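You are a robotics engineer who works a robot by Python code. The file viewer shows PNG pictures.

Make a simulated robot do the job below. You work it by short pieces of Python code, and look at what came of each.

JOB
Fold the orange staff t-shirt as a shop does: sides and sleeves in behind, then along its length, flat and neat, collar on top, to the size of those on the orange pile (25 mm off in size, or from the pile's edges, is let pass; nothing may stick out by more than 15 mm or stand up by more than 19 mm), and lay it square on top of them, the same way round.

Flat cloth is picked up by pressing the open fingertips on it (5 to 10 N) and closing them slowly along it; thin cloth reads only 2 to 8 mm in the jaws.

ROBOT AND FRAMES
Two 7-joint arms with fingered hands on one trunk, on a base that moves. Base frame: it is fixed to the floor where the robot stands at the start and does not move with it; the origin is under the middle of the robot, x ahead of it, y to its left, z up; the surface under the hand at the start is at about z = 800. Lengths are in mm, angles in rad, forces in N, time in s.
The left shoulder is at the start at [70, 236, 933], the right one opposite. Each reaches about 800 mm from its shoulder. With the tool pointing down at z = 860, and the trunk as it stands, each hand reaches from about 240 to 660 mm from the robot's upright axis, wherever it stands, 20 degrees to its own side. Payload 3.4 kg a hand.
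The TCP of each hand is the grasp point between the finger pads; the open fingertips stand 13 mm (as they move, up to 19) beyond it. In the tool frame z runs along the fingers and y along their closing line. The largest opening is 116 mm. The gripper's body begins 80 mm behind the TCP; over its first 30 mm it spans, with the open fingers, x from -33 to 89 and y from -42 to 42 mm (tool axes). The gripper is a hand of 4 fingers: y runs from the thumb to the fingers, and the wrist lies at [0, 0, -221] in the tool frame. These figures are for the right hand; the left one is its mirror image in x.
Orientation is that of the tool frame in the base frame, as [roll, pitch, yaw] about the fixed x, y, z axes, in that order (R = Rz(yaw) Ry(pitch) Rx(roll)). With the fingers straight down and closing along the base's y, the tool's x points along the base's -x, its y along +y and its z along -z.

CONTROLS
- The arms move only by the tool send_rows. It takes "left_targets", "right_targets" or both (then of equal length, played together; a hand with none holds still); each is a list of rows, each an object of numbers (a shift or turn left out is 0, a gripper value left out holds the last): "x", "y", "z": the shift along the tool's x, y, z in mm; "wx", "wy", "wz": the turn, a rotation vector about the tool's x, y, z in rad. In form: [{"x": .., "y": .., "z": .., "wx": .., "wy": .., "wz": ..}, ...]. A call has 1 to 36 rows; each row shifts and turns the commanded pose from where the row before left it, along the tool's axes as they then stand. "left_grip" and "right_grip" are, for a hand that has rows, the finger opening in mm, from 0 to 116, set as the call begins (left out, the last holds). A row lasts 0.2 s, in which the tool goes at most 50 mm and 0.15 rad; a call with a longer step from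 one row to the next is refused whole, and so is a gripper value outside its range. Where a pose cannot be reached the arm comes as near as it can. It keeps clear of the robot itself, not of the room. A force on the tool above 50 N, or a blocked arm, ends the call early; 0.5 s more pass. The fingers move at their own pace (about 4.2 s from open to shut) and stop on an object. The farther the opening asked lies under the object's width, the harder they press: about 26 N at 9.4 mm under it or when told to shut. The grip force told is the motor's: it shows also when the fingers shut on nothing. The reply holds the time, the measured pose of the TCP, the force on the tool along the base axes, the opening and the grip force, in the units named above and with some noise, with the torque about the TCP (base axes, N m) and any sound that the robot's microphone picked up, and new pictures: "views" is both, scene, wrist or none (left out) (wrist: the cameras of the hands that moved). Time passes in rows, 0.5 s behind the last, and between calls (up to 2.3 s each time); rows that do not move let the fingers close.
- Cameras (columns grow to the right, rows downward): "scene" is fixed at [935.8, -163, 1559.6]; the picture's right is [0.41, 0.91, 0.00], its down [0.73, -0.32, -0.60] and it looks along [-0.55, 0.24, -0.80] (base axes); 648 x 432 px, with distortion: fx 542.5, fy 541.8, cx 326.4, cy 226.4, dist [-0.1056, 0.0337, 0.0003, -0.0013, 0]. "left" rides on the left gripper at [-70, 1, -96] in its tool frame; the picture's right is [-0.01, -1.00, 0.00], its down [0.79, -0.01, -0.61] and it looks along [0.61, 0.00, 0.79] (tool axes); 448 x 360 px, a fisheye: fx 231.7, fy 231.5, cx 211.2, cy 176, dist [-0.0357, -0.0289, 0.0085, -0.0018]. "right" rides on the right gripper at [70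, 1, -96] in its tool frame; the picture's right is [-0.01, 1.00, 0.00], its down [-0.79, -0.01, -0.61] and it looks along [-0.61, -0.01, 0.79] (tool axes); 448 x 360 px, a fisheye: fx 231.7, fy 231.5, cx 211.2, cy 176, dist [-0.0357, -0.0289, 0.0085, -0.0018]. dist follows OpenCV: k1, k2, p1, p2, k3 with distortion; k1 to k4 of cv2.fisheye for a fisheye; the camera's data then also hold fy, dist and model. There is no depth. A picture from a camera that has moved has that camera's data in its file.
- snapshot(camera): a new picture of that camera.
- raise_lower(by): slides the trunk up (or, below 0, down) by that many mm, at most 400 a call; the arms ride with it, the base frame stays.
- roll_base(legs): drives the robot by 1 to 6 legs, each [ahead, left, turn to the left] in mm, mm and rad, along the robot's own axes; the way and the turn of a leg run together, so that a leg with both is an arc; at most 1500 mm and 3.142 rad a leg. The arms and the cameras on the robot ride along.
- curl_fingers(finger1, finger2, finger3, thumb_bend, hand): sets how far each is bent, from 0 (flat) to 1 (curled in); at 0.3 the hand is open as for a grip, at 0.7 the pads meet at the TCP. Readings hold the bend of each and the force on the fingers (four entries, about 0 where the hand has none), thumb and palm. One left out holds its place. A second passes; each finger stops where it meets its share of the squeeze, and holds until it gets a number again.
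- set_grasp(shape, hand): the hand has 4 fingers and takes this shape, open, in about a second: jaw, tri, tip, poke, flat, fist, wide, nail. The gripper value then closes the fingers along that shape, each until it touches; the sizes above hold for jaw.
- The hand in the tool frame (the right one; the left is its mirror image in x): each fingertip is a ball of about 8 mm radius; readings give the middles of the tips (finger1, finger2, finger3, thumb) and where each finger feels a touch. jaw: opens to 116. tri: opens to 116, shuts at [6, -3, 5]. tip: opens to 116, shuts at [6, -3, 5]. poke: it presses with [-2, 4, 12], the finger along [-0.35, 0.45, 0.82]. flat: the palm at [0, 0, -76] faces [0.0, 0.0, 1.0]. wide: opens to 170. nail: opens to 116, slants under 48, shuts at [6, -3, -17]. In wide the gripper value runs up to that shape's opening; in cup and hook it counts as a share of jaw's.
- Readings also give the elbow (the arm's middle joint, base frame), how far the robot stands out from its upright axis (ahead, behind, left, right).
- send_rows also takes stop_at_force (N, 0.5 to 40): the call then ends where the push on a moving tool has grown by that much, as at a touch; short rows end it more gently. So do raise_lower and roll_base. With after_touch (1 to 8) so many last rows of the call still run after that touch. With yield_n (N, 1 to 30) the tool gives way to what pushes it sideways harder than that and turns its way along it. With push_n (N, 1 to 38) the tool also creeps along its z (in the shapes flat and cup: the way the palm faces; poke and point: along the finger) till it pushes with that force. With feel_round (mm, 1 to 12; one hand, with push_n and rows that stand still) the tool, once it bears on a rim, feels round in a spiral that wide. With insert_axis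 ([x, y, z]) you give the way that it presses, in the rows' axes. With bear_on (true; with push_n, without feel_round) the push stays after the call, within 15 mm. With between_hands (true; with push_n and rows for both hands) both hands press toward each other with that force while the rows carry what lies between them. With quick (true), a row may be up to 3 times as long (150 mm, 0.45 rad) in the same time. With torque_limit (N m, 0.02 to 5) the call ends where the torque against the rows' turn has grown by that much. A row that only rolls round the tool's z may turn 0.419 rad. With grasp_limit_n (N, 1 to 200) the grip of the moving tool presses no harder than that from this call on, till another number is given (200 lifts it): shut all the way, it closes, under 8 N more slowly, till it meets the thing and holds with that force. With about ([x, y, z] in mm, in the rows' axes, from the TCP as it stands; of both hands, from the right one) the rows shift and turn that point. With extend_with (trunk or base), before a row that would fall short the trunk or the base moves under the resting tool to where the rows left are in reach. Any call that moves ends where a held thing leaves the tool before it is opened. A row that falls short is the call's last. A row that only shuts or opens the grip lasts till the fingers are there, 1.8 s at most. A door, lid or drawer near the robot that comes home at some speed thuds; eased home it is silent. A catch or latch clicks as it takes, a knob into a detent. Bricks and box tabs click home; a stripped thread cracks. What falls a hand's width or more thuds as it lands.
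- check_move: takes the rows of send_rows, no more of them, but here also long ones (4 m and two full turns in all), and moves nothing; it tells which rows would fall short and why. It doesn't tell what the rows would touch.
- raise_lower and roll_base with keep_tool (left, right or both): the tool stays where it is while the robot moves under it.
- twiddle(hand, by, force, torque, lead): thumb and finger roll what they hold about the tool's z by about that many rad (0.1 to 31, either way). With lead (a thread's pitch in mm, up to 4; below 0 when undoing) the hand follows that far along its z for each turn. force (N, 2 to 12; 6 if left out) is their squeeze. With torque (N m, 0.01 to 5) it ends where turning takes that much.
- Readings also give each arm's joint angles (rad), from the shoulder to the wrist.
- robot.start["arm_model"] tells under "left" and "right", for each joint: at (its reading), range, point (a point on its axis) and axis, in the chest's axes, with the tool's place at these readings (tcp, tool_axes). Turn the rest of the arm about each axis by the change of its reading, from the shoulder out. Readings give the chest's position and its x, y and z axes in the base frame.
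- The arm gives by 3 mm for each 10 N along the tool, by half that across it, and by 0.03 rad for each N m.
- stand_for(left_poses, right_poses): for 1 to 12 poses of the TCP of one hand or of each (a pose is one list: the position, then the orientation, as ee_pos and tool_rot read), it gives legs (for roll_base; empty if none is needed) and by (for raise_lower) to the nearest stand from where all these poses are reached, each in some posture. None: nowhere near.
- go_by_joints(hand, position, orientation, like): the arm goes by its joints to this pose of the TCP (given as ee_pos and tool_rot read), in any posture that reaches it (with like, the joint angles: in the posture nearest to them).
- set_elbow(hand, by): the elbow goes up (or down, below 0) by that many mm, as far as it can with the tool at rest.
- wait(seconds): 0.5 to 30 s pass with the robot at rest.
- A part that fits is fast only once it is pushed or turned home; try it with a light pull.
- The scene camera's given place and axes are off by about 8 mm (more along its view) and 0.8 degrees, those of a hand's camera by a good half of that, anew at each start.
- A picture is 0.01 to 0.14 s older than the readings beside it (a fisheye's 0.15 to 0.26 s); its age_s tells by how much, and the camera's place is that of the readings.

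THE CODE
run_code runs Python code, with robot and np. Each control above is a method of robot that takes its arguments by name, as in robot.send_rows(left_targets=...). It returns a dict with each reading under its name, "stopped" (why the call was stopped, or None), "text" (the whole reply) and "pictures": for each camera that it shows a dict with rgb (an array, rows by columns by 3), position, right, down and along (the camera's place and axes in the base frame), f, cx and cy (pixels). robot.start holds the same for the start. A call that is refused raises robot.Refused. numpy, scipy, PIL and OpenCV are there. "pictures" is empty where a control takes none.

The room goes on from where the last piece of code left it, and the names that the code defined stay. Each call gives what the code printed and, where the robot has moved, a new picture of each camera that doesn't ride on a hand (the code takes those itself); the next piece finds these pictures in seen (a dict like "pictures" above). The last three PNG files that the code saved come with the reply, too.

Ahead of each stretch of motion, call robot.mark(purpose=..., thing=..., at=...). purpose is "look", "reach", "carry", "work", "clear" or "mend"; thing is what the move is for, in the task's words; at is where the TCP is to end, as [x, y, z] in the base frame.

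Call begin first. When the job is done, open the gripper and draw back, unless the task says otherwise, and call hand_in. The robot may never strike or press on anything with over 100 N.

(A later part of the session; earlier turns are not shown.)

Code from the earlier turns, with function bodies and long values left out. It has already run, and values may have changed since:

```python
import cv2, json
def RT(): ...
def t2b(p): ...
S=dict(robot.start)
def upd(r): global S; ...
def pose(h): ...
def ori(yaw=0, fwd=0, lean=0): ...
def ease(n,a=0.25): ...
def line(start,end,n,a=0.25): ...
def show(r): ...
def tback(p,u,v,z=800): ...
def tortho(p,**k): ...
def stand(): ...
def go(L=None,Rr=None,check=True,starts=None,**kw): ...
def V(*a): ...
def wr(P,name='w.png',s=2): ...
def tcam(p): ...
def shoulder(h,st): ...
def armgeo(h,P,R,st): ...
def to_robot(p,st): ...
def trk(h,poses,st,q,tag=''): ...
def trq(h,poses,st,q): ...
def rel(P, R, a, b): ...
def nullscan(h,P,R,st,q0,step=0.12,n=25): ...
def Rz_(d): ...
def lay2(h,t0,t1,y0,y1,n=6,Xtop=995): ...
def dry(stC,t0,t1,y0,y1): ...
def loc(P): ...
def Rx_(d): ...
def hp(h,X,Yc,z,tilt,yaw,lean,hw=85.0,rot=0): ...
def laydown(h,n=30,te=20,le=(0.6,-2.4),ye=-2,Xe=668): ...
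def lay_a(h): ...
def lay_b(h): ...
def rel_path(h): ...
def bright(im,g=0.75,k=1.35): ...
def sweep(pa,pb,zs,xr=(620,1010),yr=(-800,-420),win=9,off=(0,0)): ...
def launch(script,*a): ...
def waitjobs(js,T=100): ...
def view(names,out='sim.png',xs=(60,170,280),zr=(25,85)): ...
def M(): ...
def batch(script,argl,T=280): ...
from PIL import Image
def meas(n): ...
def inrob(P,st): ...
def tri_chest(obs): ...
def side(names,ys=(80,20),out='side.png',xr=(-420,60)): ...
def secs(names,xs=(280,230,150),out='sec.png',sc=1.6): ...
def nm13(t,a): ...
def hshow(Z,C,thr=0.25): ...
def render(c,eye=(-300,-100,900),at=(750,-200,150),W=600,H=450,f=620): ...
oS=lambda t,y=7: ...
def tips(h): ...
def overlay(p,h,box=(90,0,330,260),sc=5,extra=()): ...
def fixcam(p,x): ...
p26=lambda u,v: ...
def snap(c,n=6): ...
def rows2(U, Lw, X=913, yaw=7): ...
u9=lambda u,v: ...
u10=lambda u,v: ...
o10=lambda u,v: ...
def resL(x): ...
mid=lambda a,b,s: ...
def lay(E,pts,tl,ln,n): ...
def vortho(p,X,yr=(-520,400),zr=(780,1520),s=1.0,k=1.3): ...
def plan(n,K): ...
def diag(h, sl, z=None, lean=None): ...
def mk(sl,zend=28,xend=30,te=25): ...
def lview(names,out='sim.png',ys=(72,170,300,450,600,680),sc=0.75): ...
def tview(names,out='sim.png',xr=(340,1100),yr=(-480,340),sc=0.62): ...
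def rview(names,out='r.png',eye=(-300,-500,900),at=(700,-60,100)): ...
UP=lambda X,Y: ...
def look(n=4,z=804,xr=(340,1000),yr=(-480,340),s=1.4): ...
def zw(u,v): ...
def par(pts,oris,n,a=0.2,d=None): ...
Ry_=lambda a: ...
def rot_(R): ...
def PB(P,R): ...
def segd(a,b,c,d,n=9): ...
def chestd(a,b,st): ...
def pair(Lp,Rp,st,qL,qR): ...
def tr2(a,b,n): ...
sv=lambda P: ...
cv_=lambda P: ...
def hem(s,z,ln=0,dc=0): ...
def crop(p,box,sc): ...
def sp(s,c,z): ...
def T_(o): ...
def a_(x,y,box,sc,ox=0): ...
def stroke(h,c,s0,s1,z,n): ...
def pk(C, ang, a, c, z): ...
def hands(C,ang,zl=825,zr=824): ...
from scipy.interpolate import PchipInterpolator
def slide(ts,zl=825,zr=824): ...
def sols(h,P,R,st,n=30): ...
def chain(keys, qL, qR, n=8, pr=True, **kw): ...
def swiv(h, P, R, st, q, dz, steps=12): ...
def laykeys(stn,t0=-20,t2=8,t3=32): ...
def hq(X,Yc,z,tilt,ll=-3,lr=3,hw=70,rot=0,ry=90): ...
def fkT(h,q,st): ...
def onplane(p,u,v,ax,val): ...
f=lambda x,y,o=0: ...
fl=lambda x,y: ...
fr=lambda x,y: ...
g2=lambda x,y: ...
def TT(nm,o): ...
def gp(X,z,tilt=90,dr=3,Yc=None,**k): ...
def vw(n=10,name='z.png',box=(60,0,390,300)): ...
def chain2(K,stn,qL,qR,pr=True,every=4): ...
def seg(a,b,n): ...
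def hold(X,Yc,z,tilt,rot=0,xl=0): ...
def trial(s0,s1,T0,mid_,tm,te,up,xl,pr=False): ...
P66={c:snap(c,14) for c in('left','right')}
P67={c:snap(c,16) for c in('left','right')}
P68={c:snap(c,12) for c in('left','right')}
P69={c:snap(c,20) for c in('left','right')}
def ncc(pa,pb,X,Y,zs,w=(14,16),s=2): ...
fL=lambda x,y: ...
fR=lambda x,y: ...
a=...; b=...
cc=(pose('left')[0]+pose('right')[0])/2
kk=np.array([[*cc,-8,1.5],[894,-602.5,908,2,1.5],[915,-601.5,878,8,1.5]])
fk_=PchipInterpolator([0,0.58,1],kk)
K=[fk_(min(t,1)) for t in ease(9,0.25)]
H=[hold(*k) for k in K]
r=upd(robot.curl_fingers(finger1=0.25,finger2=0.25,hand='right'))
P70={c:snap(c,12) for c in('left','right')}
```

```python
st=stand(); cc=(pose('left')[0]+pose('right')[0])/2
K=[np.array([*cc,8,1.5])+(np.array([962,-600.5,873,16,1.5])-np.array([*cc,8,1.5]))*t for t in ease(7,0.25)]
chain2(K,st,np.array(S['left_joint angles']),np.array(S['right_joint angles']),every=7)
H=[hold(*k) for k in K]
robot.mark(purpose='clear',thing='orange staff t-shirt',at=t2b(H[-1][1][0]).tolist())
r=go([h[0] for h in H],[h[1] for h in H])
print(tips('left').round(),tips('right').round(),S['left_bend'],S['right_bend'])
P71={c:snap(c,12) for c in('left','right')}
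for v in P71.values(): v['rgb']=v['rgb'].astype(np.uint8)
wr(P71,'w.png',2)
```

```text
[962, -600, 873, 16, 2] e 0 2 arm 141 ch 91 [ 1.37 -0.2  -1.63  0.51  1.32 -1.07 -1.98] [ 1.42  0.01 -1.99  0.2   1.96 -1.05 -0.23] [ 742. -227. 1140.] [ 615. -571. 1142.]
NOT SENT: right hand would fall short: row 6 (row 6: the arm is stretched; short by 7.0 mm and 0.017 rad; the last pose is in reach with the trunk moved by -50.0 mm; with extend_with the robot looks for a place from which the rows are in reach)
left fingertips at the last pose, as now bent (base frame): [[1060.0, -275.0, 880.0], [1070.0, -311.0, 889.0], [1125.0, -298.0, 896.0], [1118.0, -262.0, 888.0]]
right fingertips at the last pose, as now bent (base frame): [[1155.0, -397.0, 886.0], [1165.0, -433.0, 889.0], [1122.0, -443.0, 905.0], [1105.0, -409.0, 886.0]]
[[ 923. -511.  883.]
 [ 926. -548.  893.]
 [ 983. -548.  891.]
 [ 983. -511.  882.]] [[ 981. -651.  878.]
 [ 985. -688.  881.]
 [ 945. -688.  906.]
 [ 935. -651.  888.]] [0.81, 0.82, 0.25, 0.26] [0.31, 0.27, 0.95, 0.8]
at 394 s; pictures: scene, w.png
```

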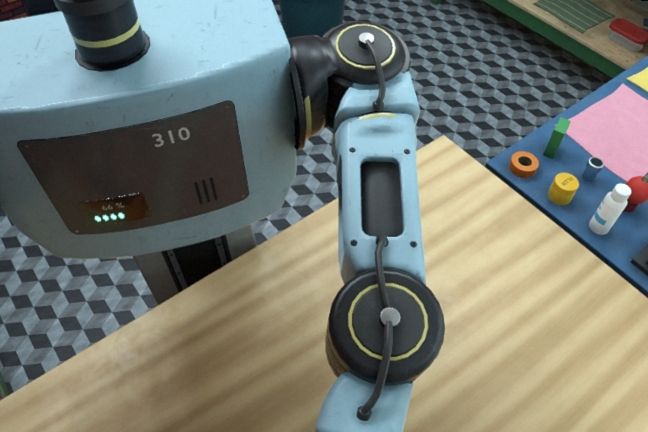

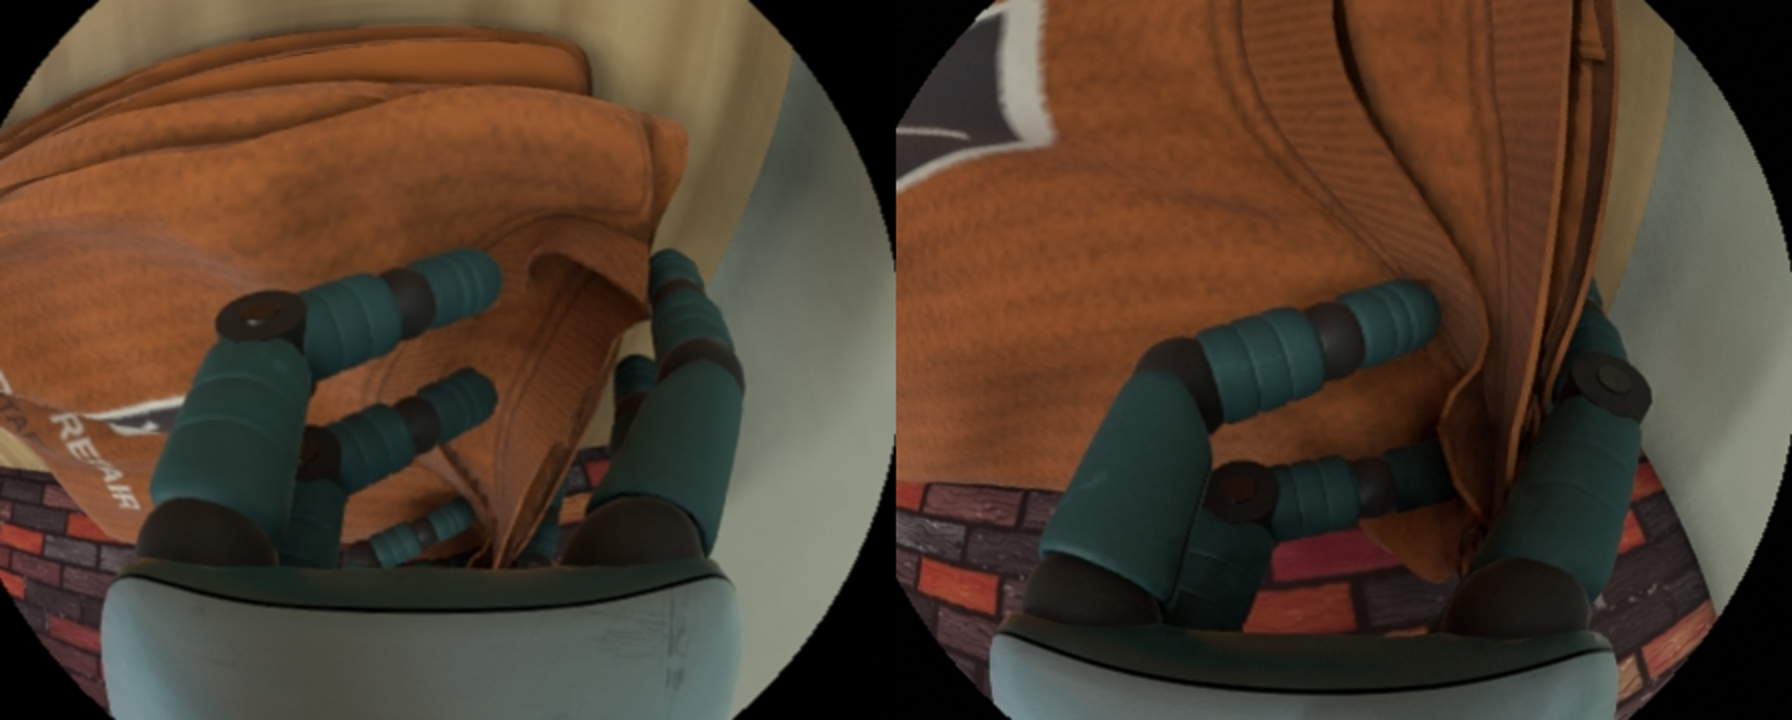

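```python
K=[np.array([*cc,8,1.5])+(np.array([961,-600.5,871,20,1.5])-np.array([*cc,8,1.5]))*t for t in ease(7,0.25)]
H=[hold(*k) for k in K]
r=go([h[0] for h in H],[h[1] for h in H])
print(tips('left').round(),tips('right').round(),S['left_bend'],S['right_bend'])
P71={c:snap(c,12) for c in('left','right')}
for v in P71.values(): v['rgb']=v['rgb'].astype(np.uint8)
wr(P71,'w.png',2)
```

```text
stopped: stopped in row 5 (right hand): the held thing left the tool; the commanded pose is now the measured one t 395.7
left T [ 946.5 -530.1  875.7] z_t [ 0.29 -0.21 -0.93] y_t [-0.95 -0.03 -0.3 ] F [ 0.2  0.1 -0.5] w 45.0 gf 0.1 elb [ 748. -210. 1141.] q [1.381, -0.141, -1.656, 0.679, 1.264, -1.08, -1.85]
right T [ 952.4 -670.8  870. ] z_t [ 0.29 -0.05 -0.95] y_t [0.96 0.03 0.29] F [-0.9 -0.8 -0.2] w 36.6 gf 0.1 elb [ 593. -623. 1168.] q [1.518, 0.223, -2.033, 0.623, 1.887, -0.958, -0.024]
base T [ 377.4 -245.8] -22.1 chest z 1194.4 out [780.0, 260.0, 300.0, 340.0]
[[ 957. -510.  880.]
 [ 958. -547.  890.]
 [1014. -547.  898.]
 [1016. -510.  890.]] [[1021. -650.  887.]
 [1020. -688.  890.]
 [ 977. -687.  905.]
 [ 970. -650.  885.]] [0.81, 0.82, 0.25, 0.26] [0.25, 0.25, 0.96, 0.8]
at 396 s; pictures: scene, w.png
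```

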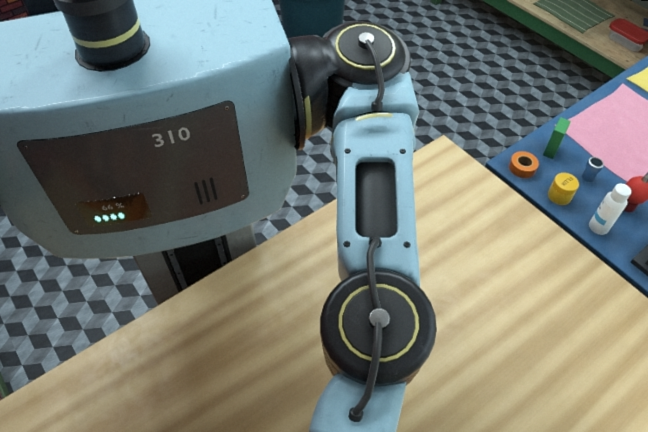

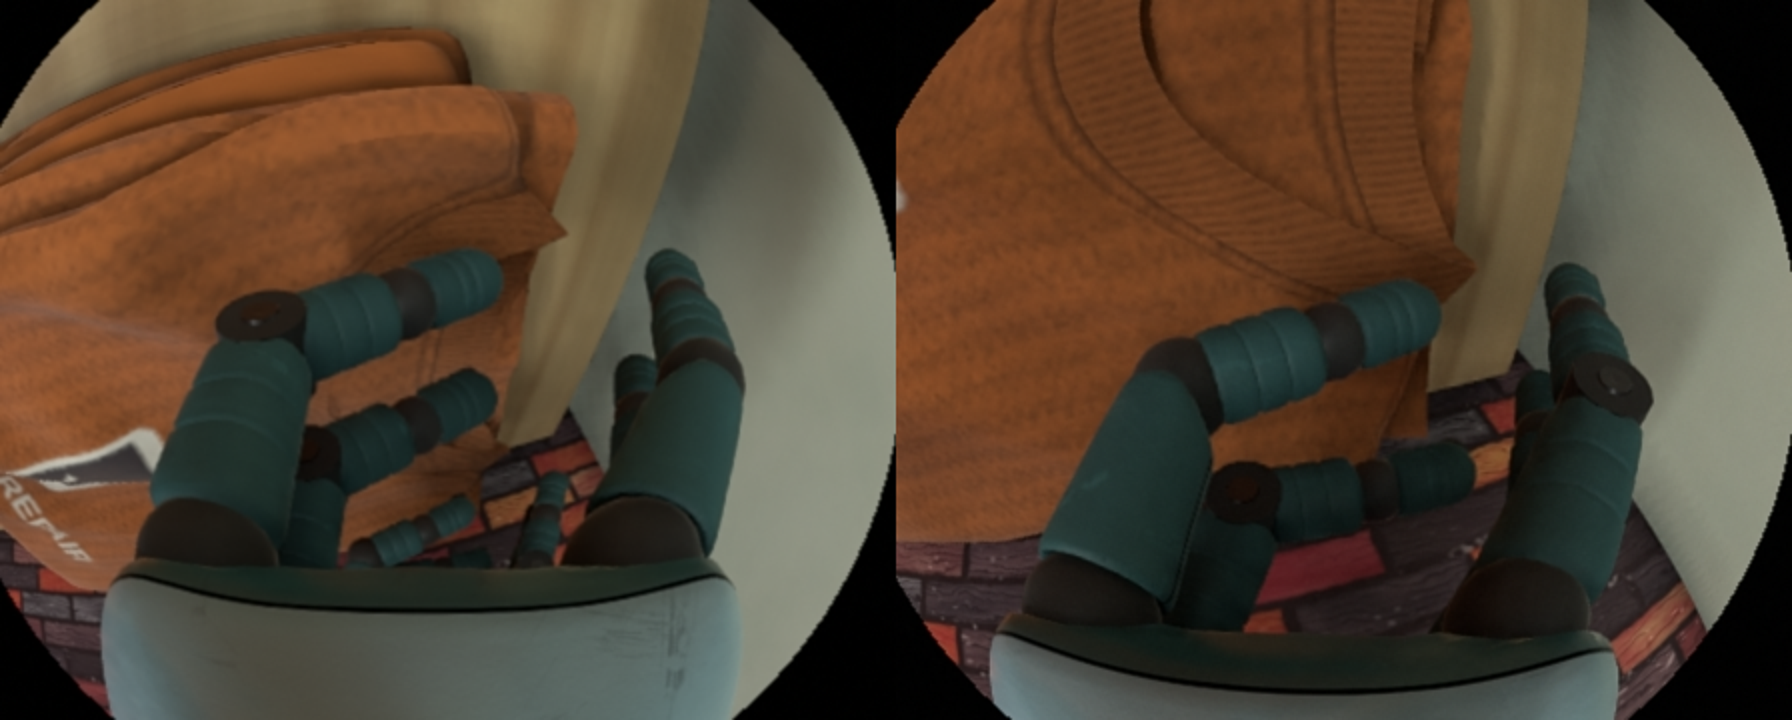

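```python
cc=(pose('left')[0]+pose('right')[0])/2
K=[np.array([*cc,17,1.5])+(np.array([935,-595,935,15,1.5])-np.array([*cc,17,1.5]))*t for t in ease(4,0.25)]
H=[hold(*k) for k in K]
robot.mark(purpose='clear',thing='orange staff t-shirt',at=t2b(V(830,-600,1030)).tolist())
r=go([h[0] for h in H],[h[1] for h in H])
P72={c:snap(c,10) for c in('left','right')}
a,b=hold(830,-530,1030,0,1.5); a=(a[0]+V(0,25,0),a[1])
r=go(line(pose('left'),a,8),line(pose('right'),b,8),left_grip=116,right_grip=116)
P73={c:snap(c,16) for c in('left','right')}
for P in(P72,P73):
    for v in P.values(): v['rgb']=v['rgb'].astype(np.uint8)
wr(P73,'w.png',2)
tortho(P73['left'],z=852,xr=(600,1050),yr=(-800,-420),s=2.2,grid=25,name='l.png')
tortho(P73['right'],z=852,xr=(600,1050),yr=(-800,-420),s=2.2,grid=25,name='r.png')
print(tcam(P73['left'])['position'].round(),tcam(P73['right'])['position'].round())
```

```text
stopped: None t 398.0
left T [ 931.4 -525.   936.9] z_t [ 0.26 -0.22 -0.94] y_t [-0.97 -0.03 -0.26] F [ 0.4 -0.1 -0.6] w 45.0 gf 0.0 elb [ 768. -187. 1169.] q [1.478, -0.035, -1.585, 0.901, 1.292, -1.223, -1.777]
right T [ 937.9 -664.9  933.4] z_t [ 0.26 -0.05 -0.96] y_t [0.97 0.03 0.26] F [-0.9 -1.2 -0.8] w 36.6 gf 0.1 elb [ 578. -648. 1211.] q [1.681, 0.333, -2.019, 0.862, 1.841, -1.072, 0.091]
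base T [ 377.4 -245.8] -22.1 chest z 1194.4 out [760.0, 260.0, 290.0, 380.0]
stopped: None t 400.2
left T [ 828.5 -434.  1033.4] z_t [-0.   -0.23 -0.97] y_t [-1.   -0.02  0.01] F [ 1.2 -0.1 -0.4] w 115.0 gf 0.0 elb [ 804.  -82. 1202.] q [1.58, 0.372, -1.412, 1.583, 1.576, -1.503, -1.522]
right T [ 831.9 -600.5 1028.3] z_t [ 0.   -0.06 -1.  ] y_t [ 1.    0.03 -0.  ] F [-0.1 -0.7 -0.7] w 115.9 gf 0.1 elb [ 538. -672. 1287.] q [1.991, 0.469, -2.035, 1.349, 1.937, -1.433, 0.354]
base T [ 377.4 -245.8] -22.1 chest z 1194.9 out [640.0, 260.0, 370.0, 410.0]
[ 827. -343. 1119.] [ 833. -521. 1123.]
at 400 s; pictures: scene, w.png, l.png, r.png
```

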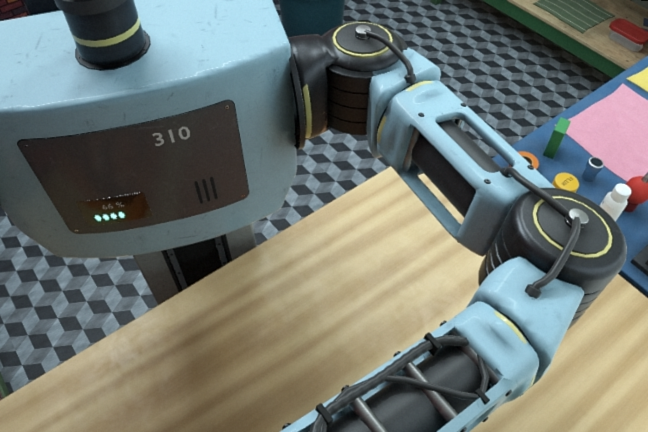

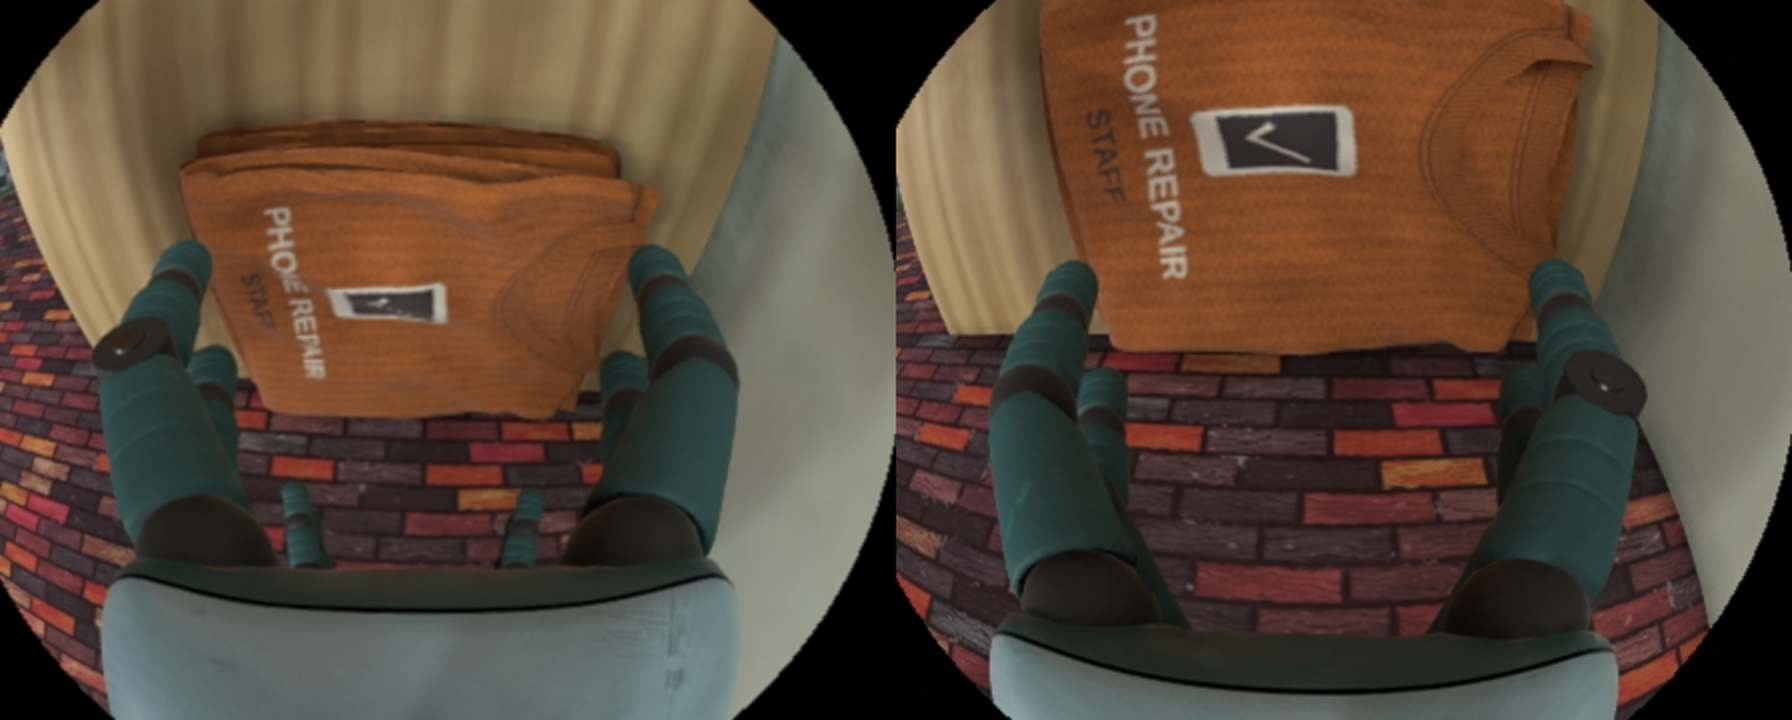

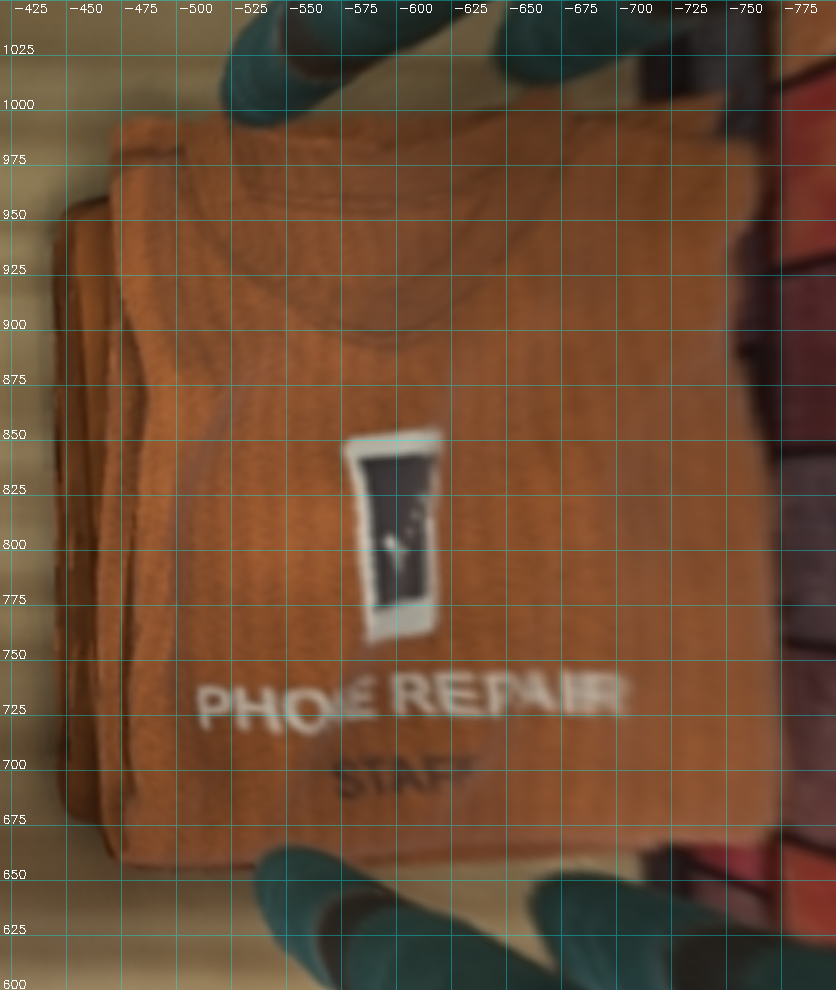

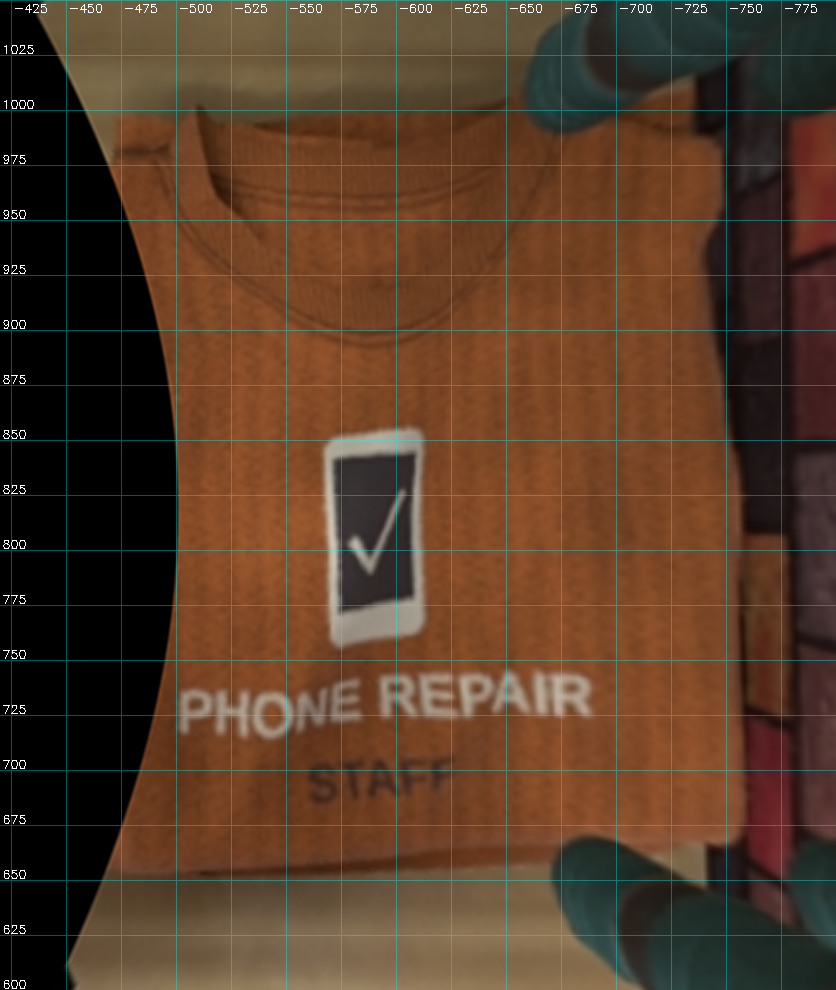

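```python
wr(P72,'w.png',2)
P73={c:snap(c,30) for c in('left','right')}
a=crop(P73['left'],(80,50,340,220),6); b=crop(P73['right'],(60,0,360,185),5.2)
Image.fromarray(a.astype(np.uint8)).save('l.png'); Image.fromarray(b.astype(np.uint8)).save('r.png')
```

```text
at 400 s; pictures: w.png, l.png, r.png
```

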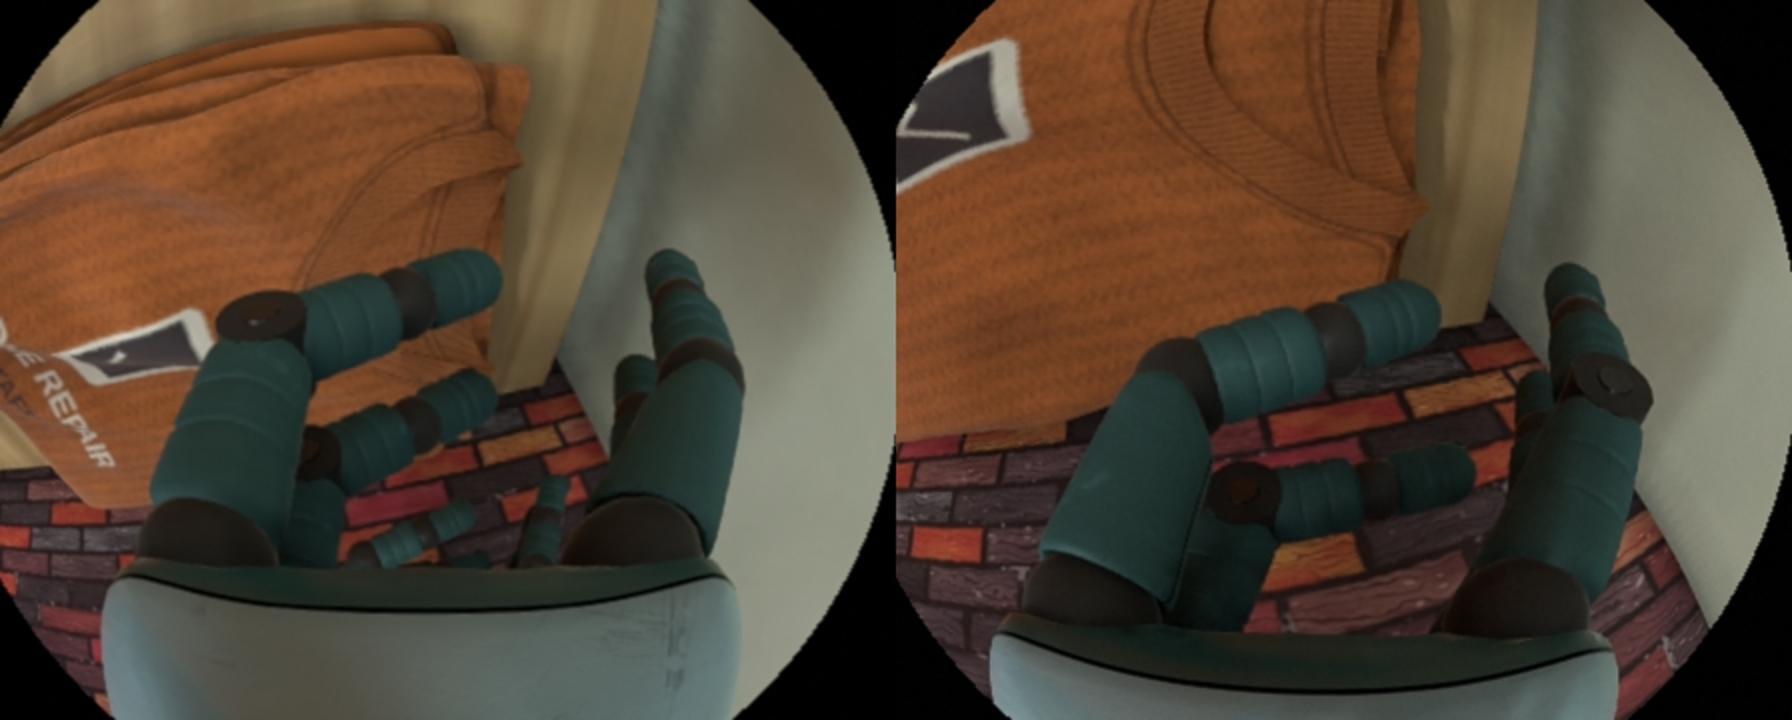

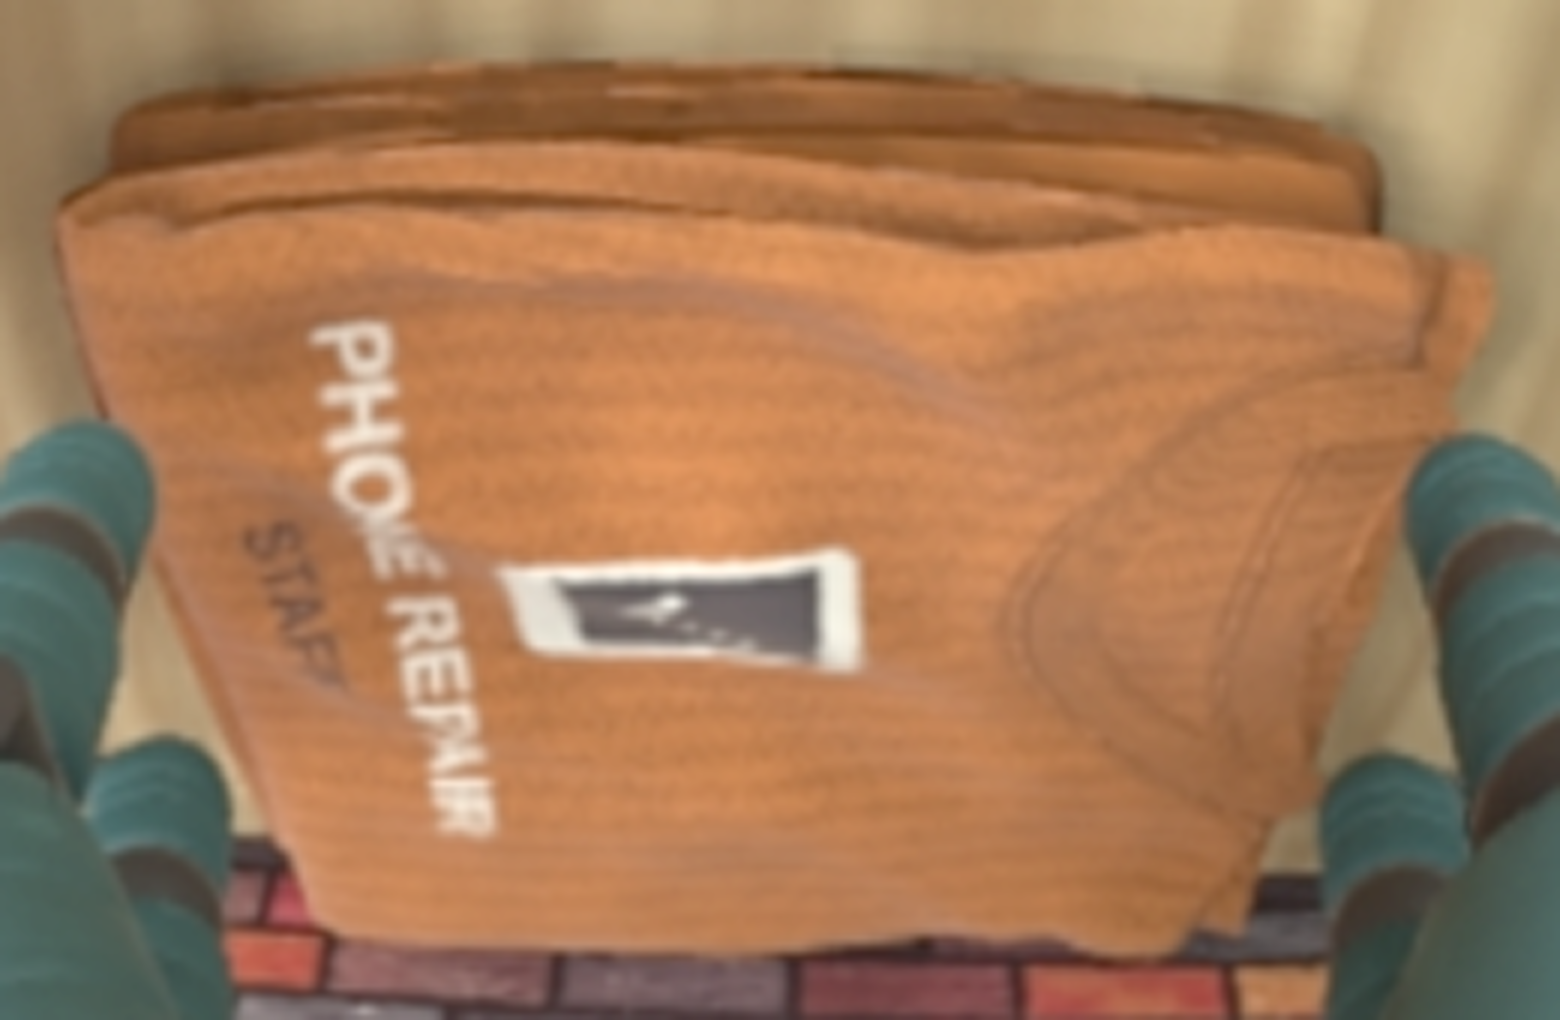

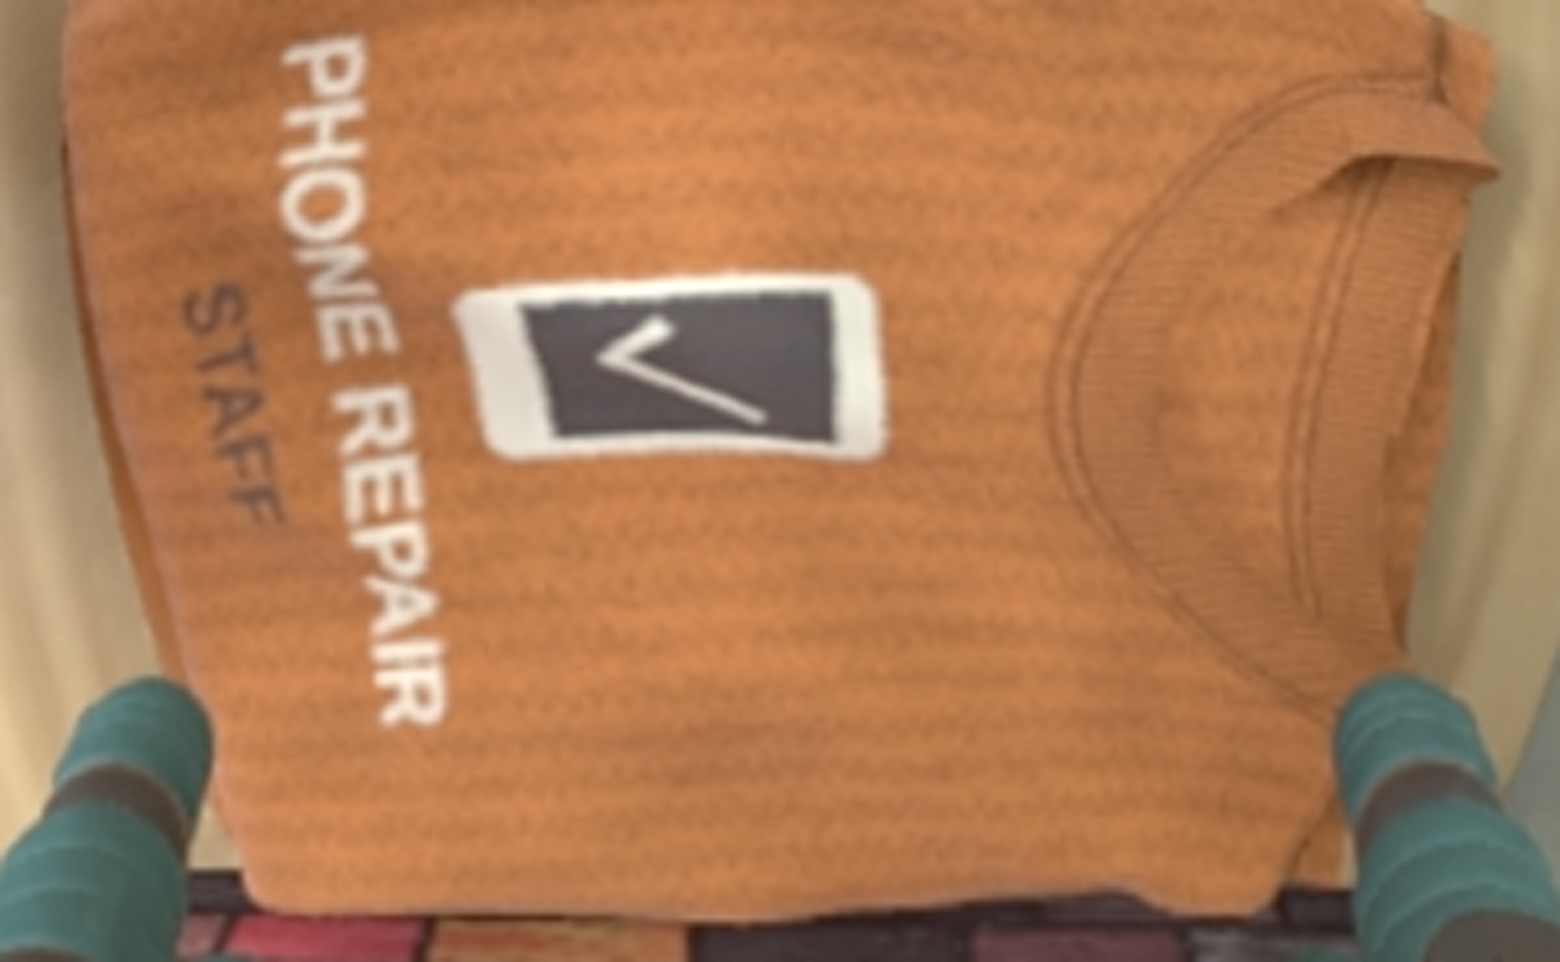

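```python
for v in P73.values(): v['rgb']=v['rgb'].astype(np.float32)
def hmap(pa,pb,zs,xr=(630,1030),yr=(-780,-440),win=7,dxs=(0,),dys=(0,),lo=1.0,hi=6):
    best=None
    def prep(p,z,o=(0,0)):
        A=tortho(p,z=z,xr=(xr[0]+o[0],xr[1]+o[0]),yr=(yr[0]+o[1],yr[1]+o[1]),s=1,grid=0).astype(np.float32).sum(2)[:xr[1]-xr[0],:yr[1]-yr[0]]
        return cv2.GaussianBlur(A,(0,0),lo)-cv2.GaussianBlur(A,(0,0),hi)
    G=lambda x:cv2.GaussianBlur(x,(0,0),win)
    As=[prep(pa,z) for z in zs]
    for dx in dxs:
      for dy in dys:
        sc=np.array([ (lambda A,B:G(A*B)/np.sqrt(G(A*A)*G(B*B)+1e-3))(A,prep(pb,z,(dx,dy))) for A,z in zip(As,zs)])
        m=sc.max(0)[40:-40,60:-50].mean()
        if best is None or m>best[0]: best=(m,dx,dy,np.array(zs)[sc.argmax(0)],sc.max(0))
    return best
def showh(Z,C,name,thr=0.6,xr=(630,1030),yr=(-780,-440),lim=(845,895)):
    im=cv2.applyColorMap(np.clip((Z-lim[0])/(lim[1]-lim[0])*255,0,255).astype(np.uint8),cv2.COLORMAP_JET)[:,:,::-1].copy(); im[C<thr]=40
    im=cv2.resize(im,None,fx=2.4,fy=2.4,interpolation=cv2.INTER_NEAREST)
    for X in range(650,xr[1],25):
        for Y in range(-750,yr[1],25):
            i,j=xr[1]-X,yr[1]-Y
            if C[i,j]>=thr: cv2.putText(im,str(int(Z[i,j])-800),(int(j*2.4)-8,int(i*2.4)+4),0,0.45,(0,0,0),1)
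        cv2.putText(im,str(X),(0,int((xr[1]-X)*2.4)+4),0,0.4,(255,255,255),1)
    for Y in range(-750,yr[1],50): cv2.putText(im,str(Y),(int((yr[1]-Y)*2.4)-15,12),0,0.4,(255,255,255),1)
    Image.fromarray(im).save(name)
zs=np.arange(840,900,1.0)
b1=hmap(P73['left'],P73['right'],zs,dxs=(-1,0,1,2,3)); print(b1[:3]); showh(b1[3],b1[4],'l.png')
b2=hmap(P73['left'],P72['left'],zs,dys=(-2,-1,0,1,2),dxs=(-1,0,1)); print(b2[:3]); showh(b2[3],b2[4],'r.png')
b3=hmap(P73['right'],P72['right'],zs,dys=(-2,-1,0,1,2),dxs=(-1,0,1)); print(b3[:3]); showh(b3[3],b3[4],'z.png')
```

```text
(np.float32(0.7217757), 0, 0)
(np.float32(0.5280396), -1, -1)
(np.float32(0.40687206), 0, -2)
at 400 s; pictures: l.png, r.png, z.png
```

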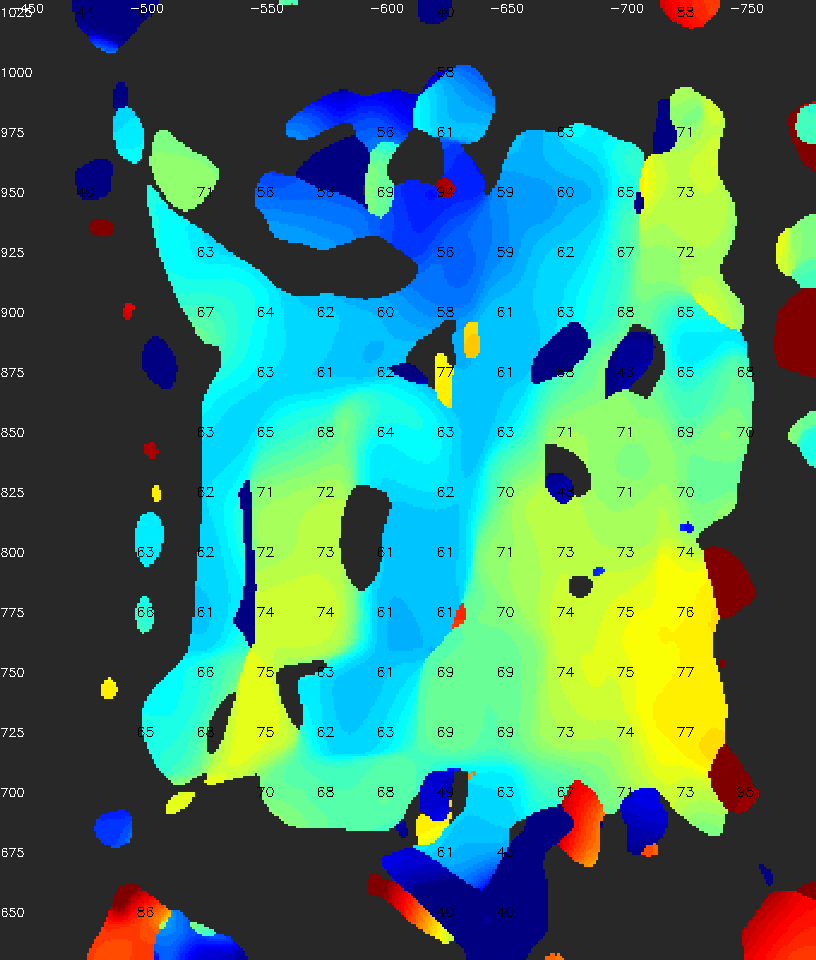

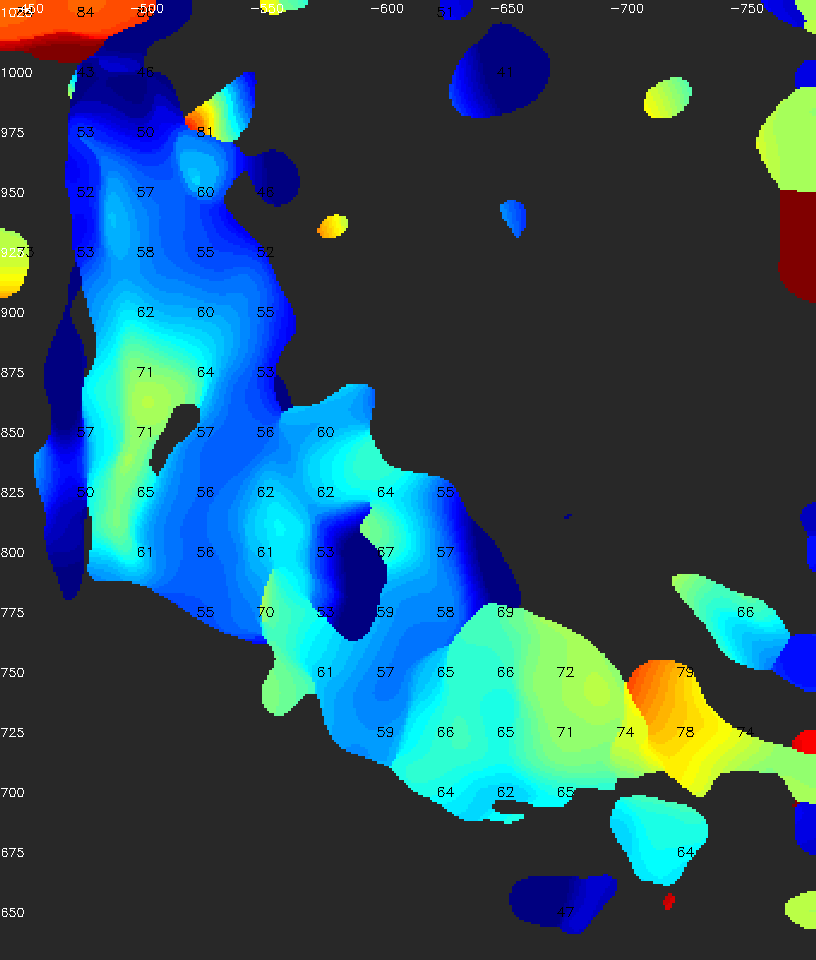

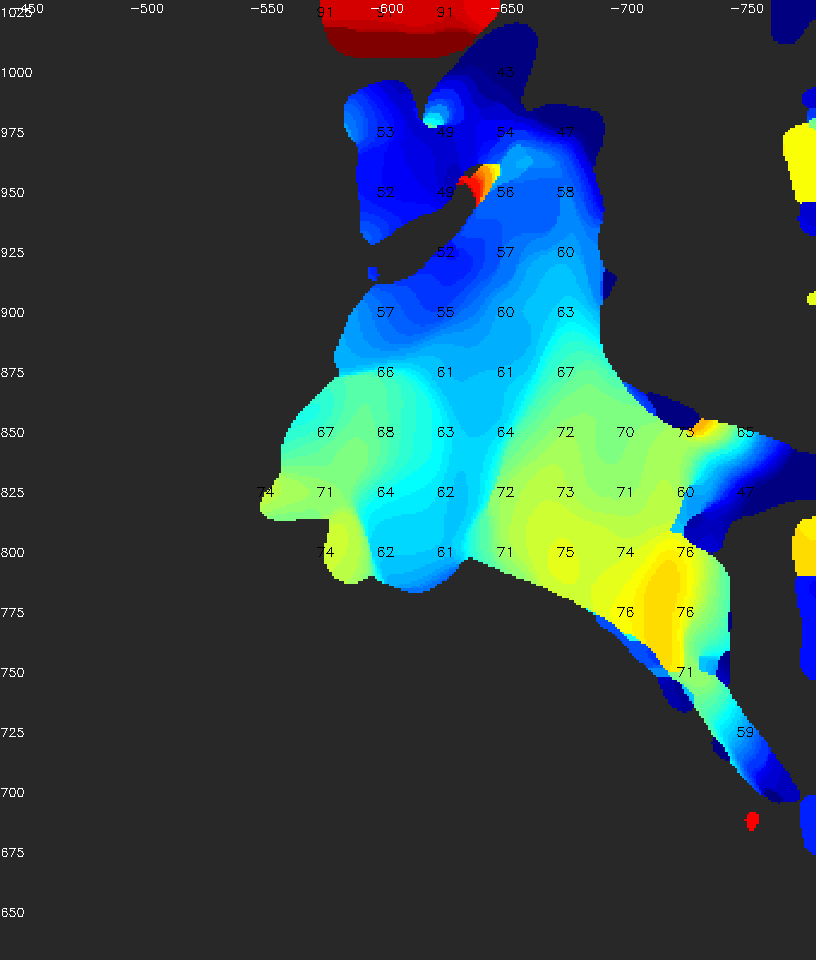

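```python
st=stand()
a=(V(690,-420,985),Rz_(1.5)@Rx_(-8)@ori(90)); b=(V(690,-575,985),Rz_(1.5)@Rx_(-3)@ori(270))
Lq,Rq=line(pose('left'),a,8),line(pose('right'),b,8)
print([np.round(x,2) for x in pair(Lq,Rq,st,np.array(S['left_joint angles']),np.array(S['right_joint angles']))])
```

```text
[array([ 1.54,  0.3 , -1.51,  1.97,  1.49, -1.5 , -1.06]), array([ 2.13,  0.84, -2.15,  2.09,  1.78, -1.31,  0.7 ]), np.int64(0), np.int64(0), np.int64(155), np.int64(134), array([ 804., -107., 1188.]), array([ 451., -734., 1288.])]
at 400 s; pictures: none, as the robot has not moved
```

```python
a=(V(672,-440,975),Rz_(1.5)@Rx_(-4)@ori(90))
robot.mark(purpose='look',thing='orange staff t-shirt',at=t2b(a[0]).tolist())
r=go(line(pose('left'),a,8))
P74={'left':snap('left',30)}
Image.fromarray(crop(P74['left'],(150,20,400,260),5).astype(np.uint8)).save('z.png')
P74['left']['rgb']=P74['left']['rgb'].astype(np.float32)
def orth(p,name,**k):
    q=dict(p); q['rgb']=bright(p['rgb'].astype(float)).astype(np.uint8); return tortho(q,name=name,**k)
orth(P74['left'],'l.png',z=852,xr=(600,800),yr=(-800,-420),s=4,grid=10)
print(tcam(P74['left'])['position'].round())
```

```text
stopped: None t 402.3
left T [ 671.6 -439.8  975.4] z_t [ 0.   -0.07 -1.  ] y_t [-1.   -0.03  0.  ] F [ 0.6 -0.5 -0.3] w 115.0 gf 0.1 elb [ 789. -142. 1189.] q [1.548, 0.148, -1.543, 1.841, 1.517, -1.536, -1.035]
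right T [ 831.5 -600.5 1028.2] z_t [-0.   -0.06 -1.  ] y_t [ 1.    0.03 -0.  ] F [ 0.2 -0.7 -0.5] w 115.9 gf 0.0 elb [ 538. -672. 1287.] q [1.991, 0.468, -2.035, 1.347, 1.939, -1.435, 0.354]
base T [ 377.5 -245.7] -22.1 chest z 1194.4 out [640.0, 260.0, 300.0, 410.0]
[ 669. -363. 1074.]
at 402 s; pictures: scene, z.png, l.png
```

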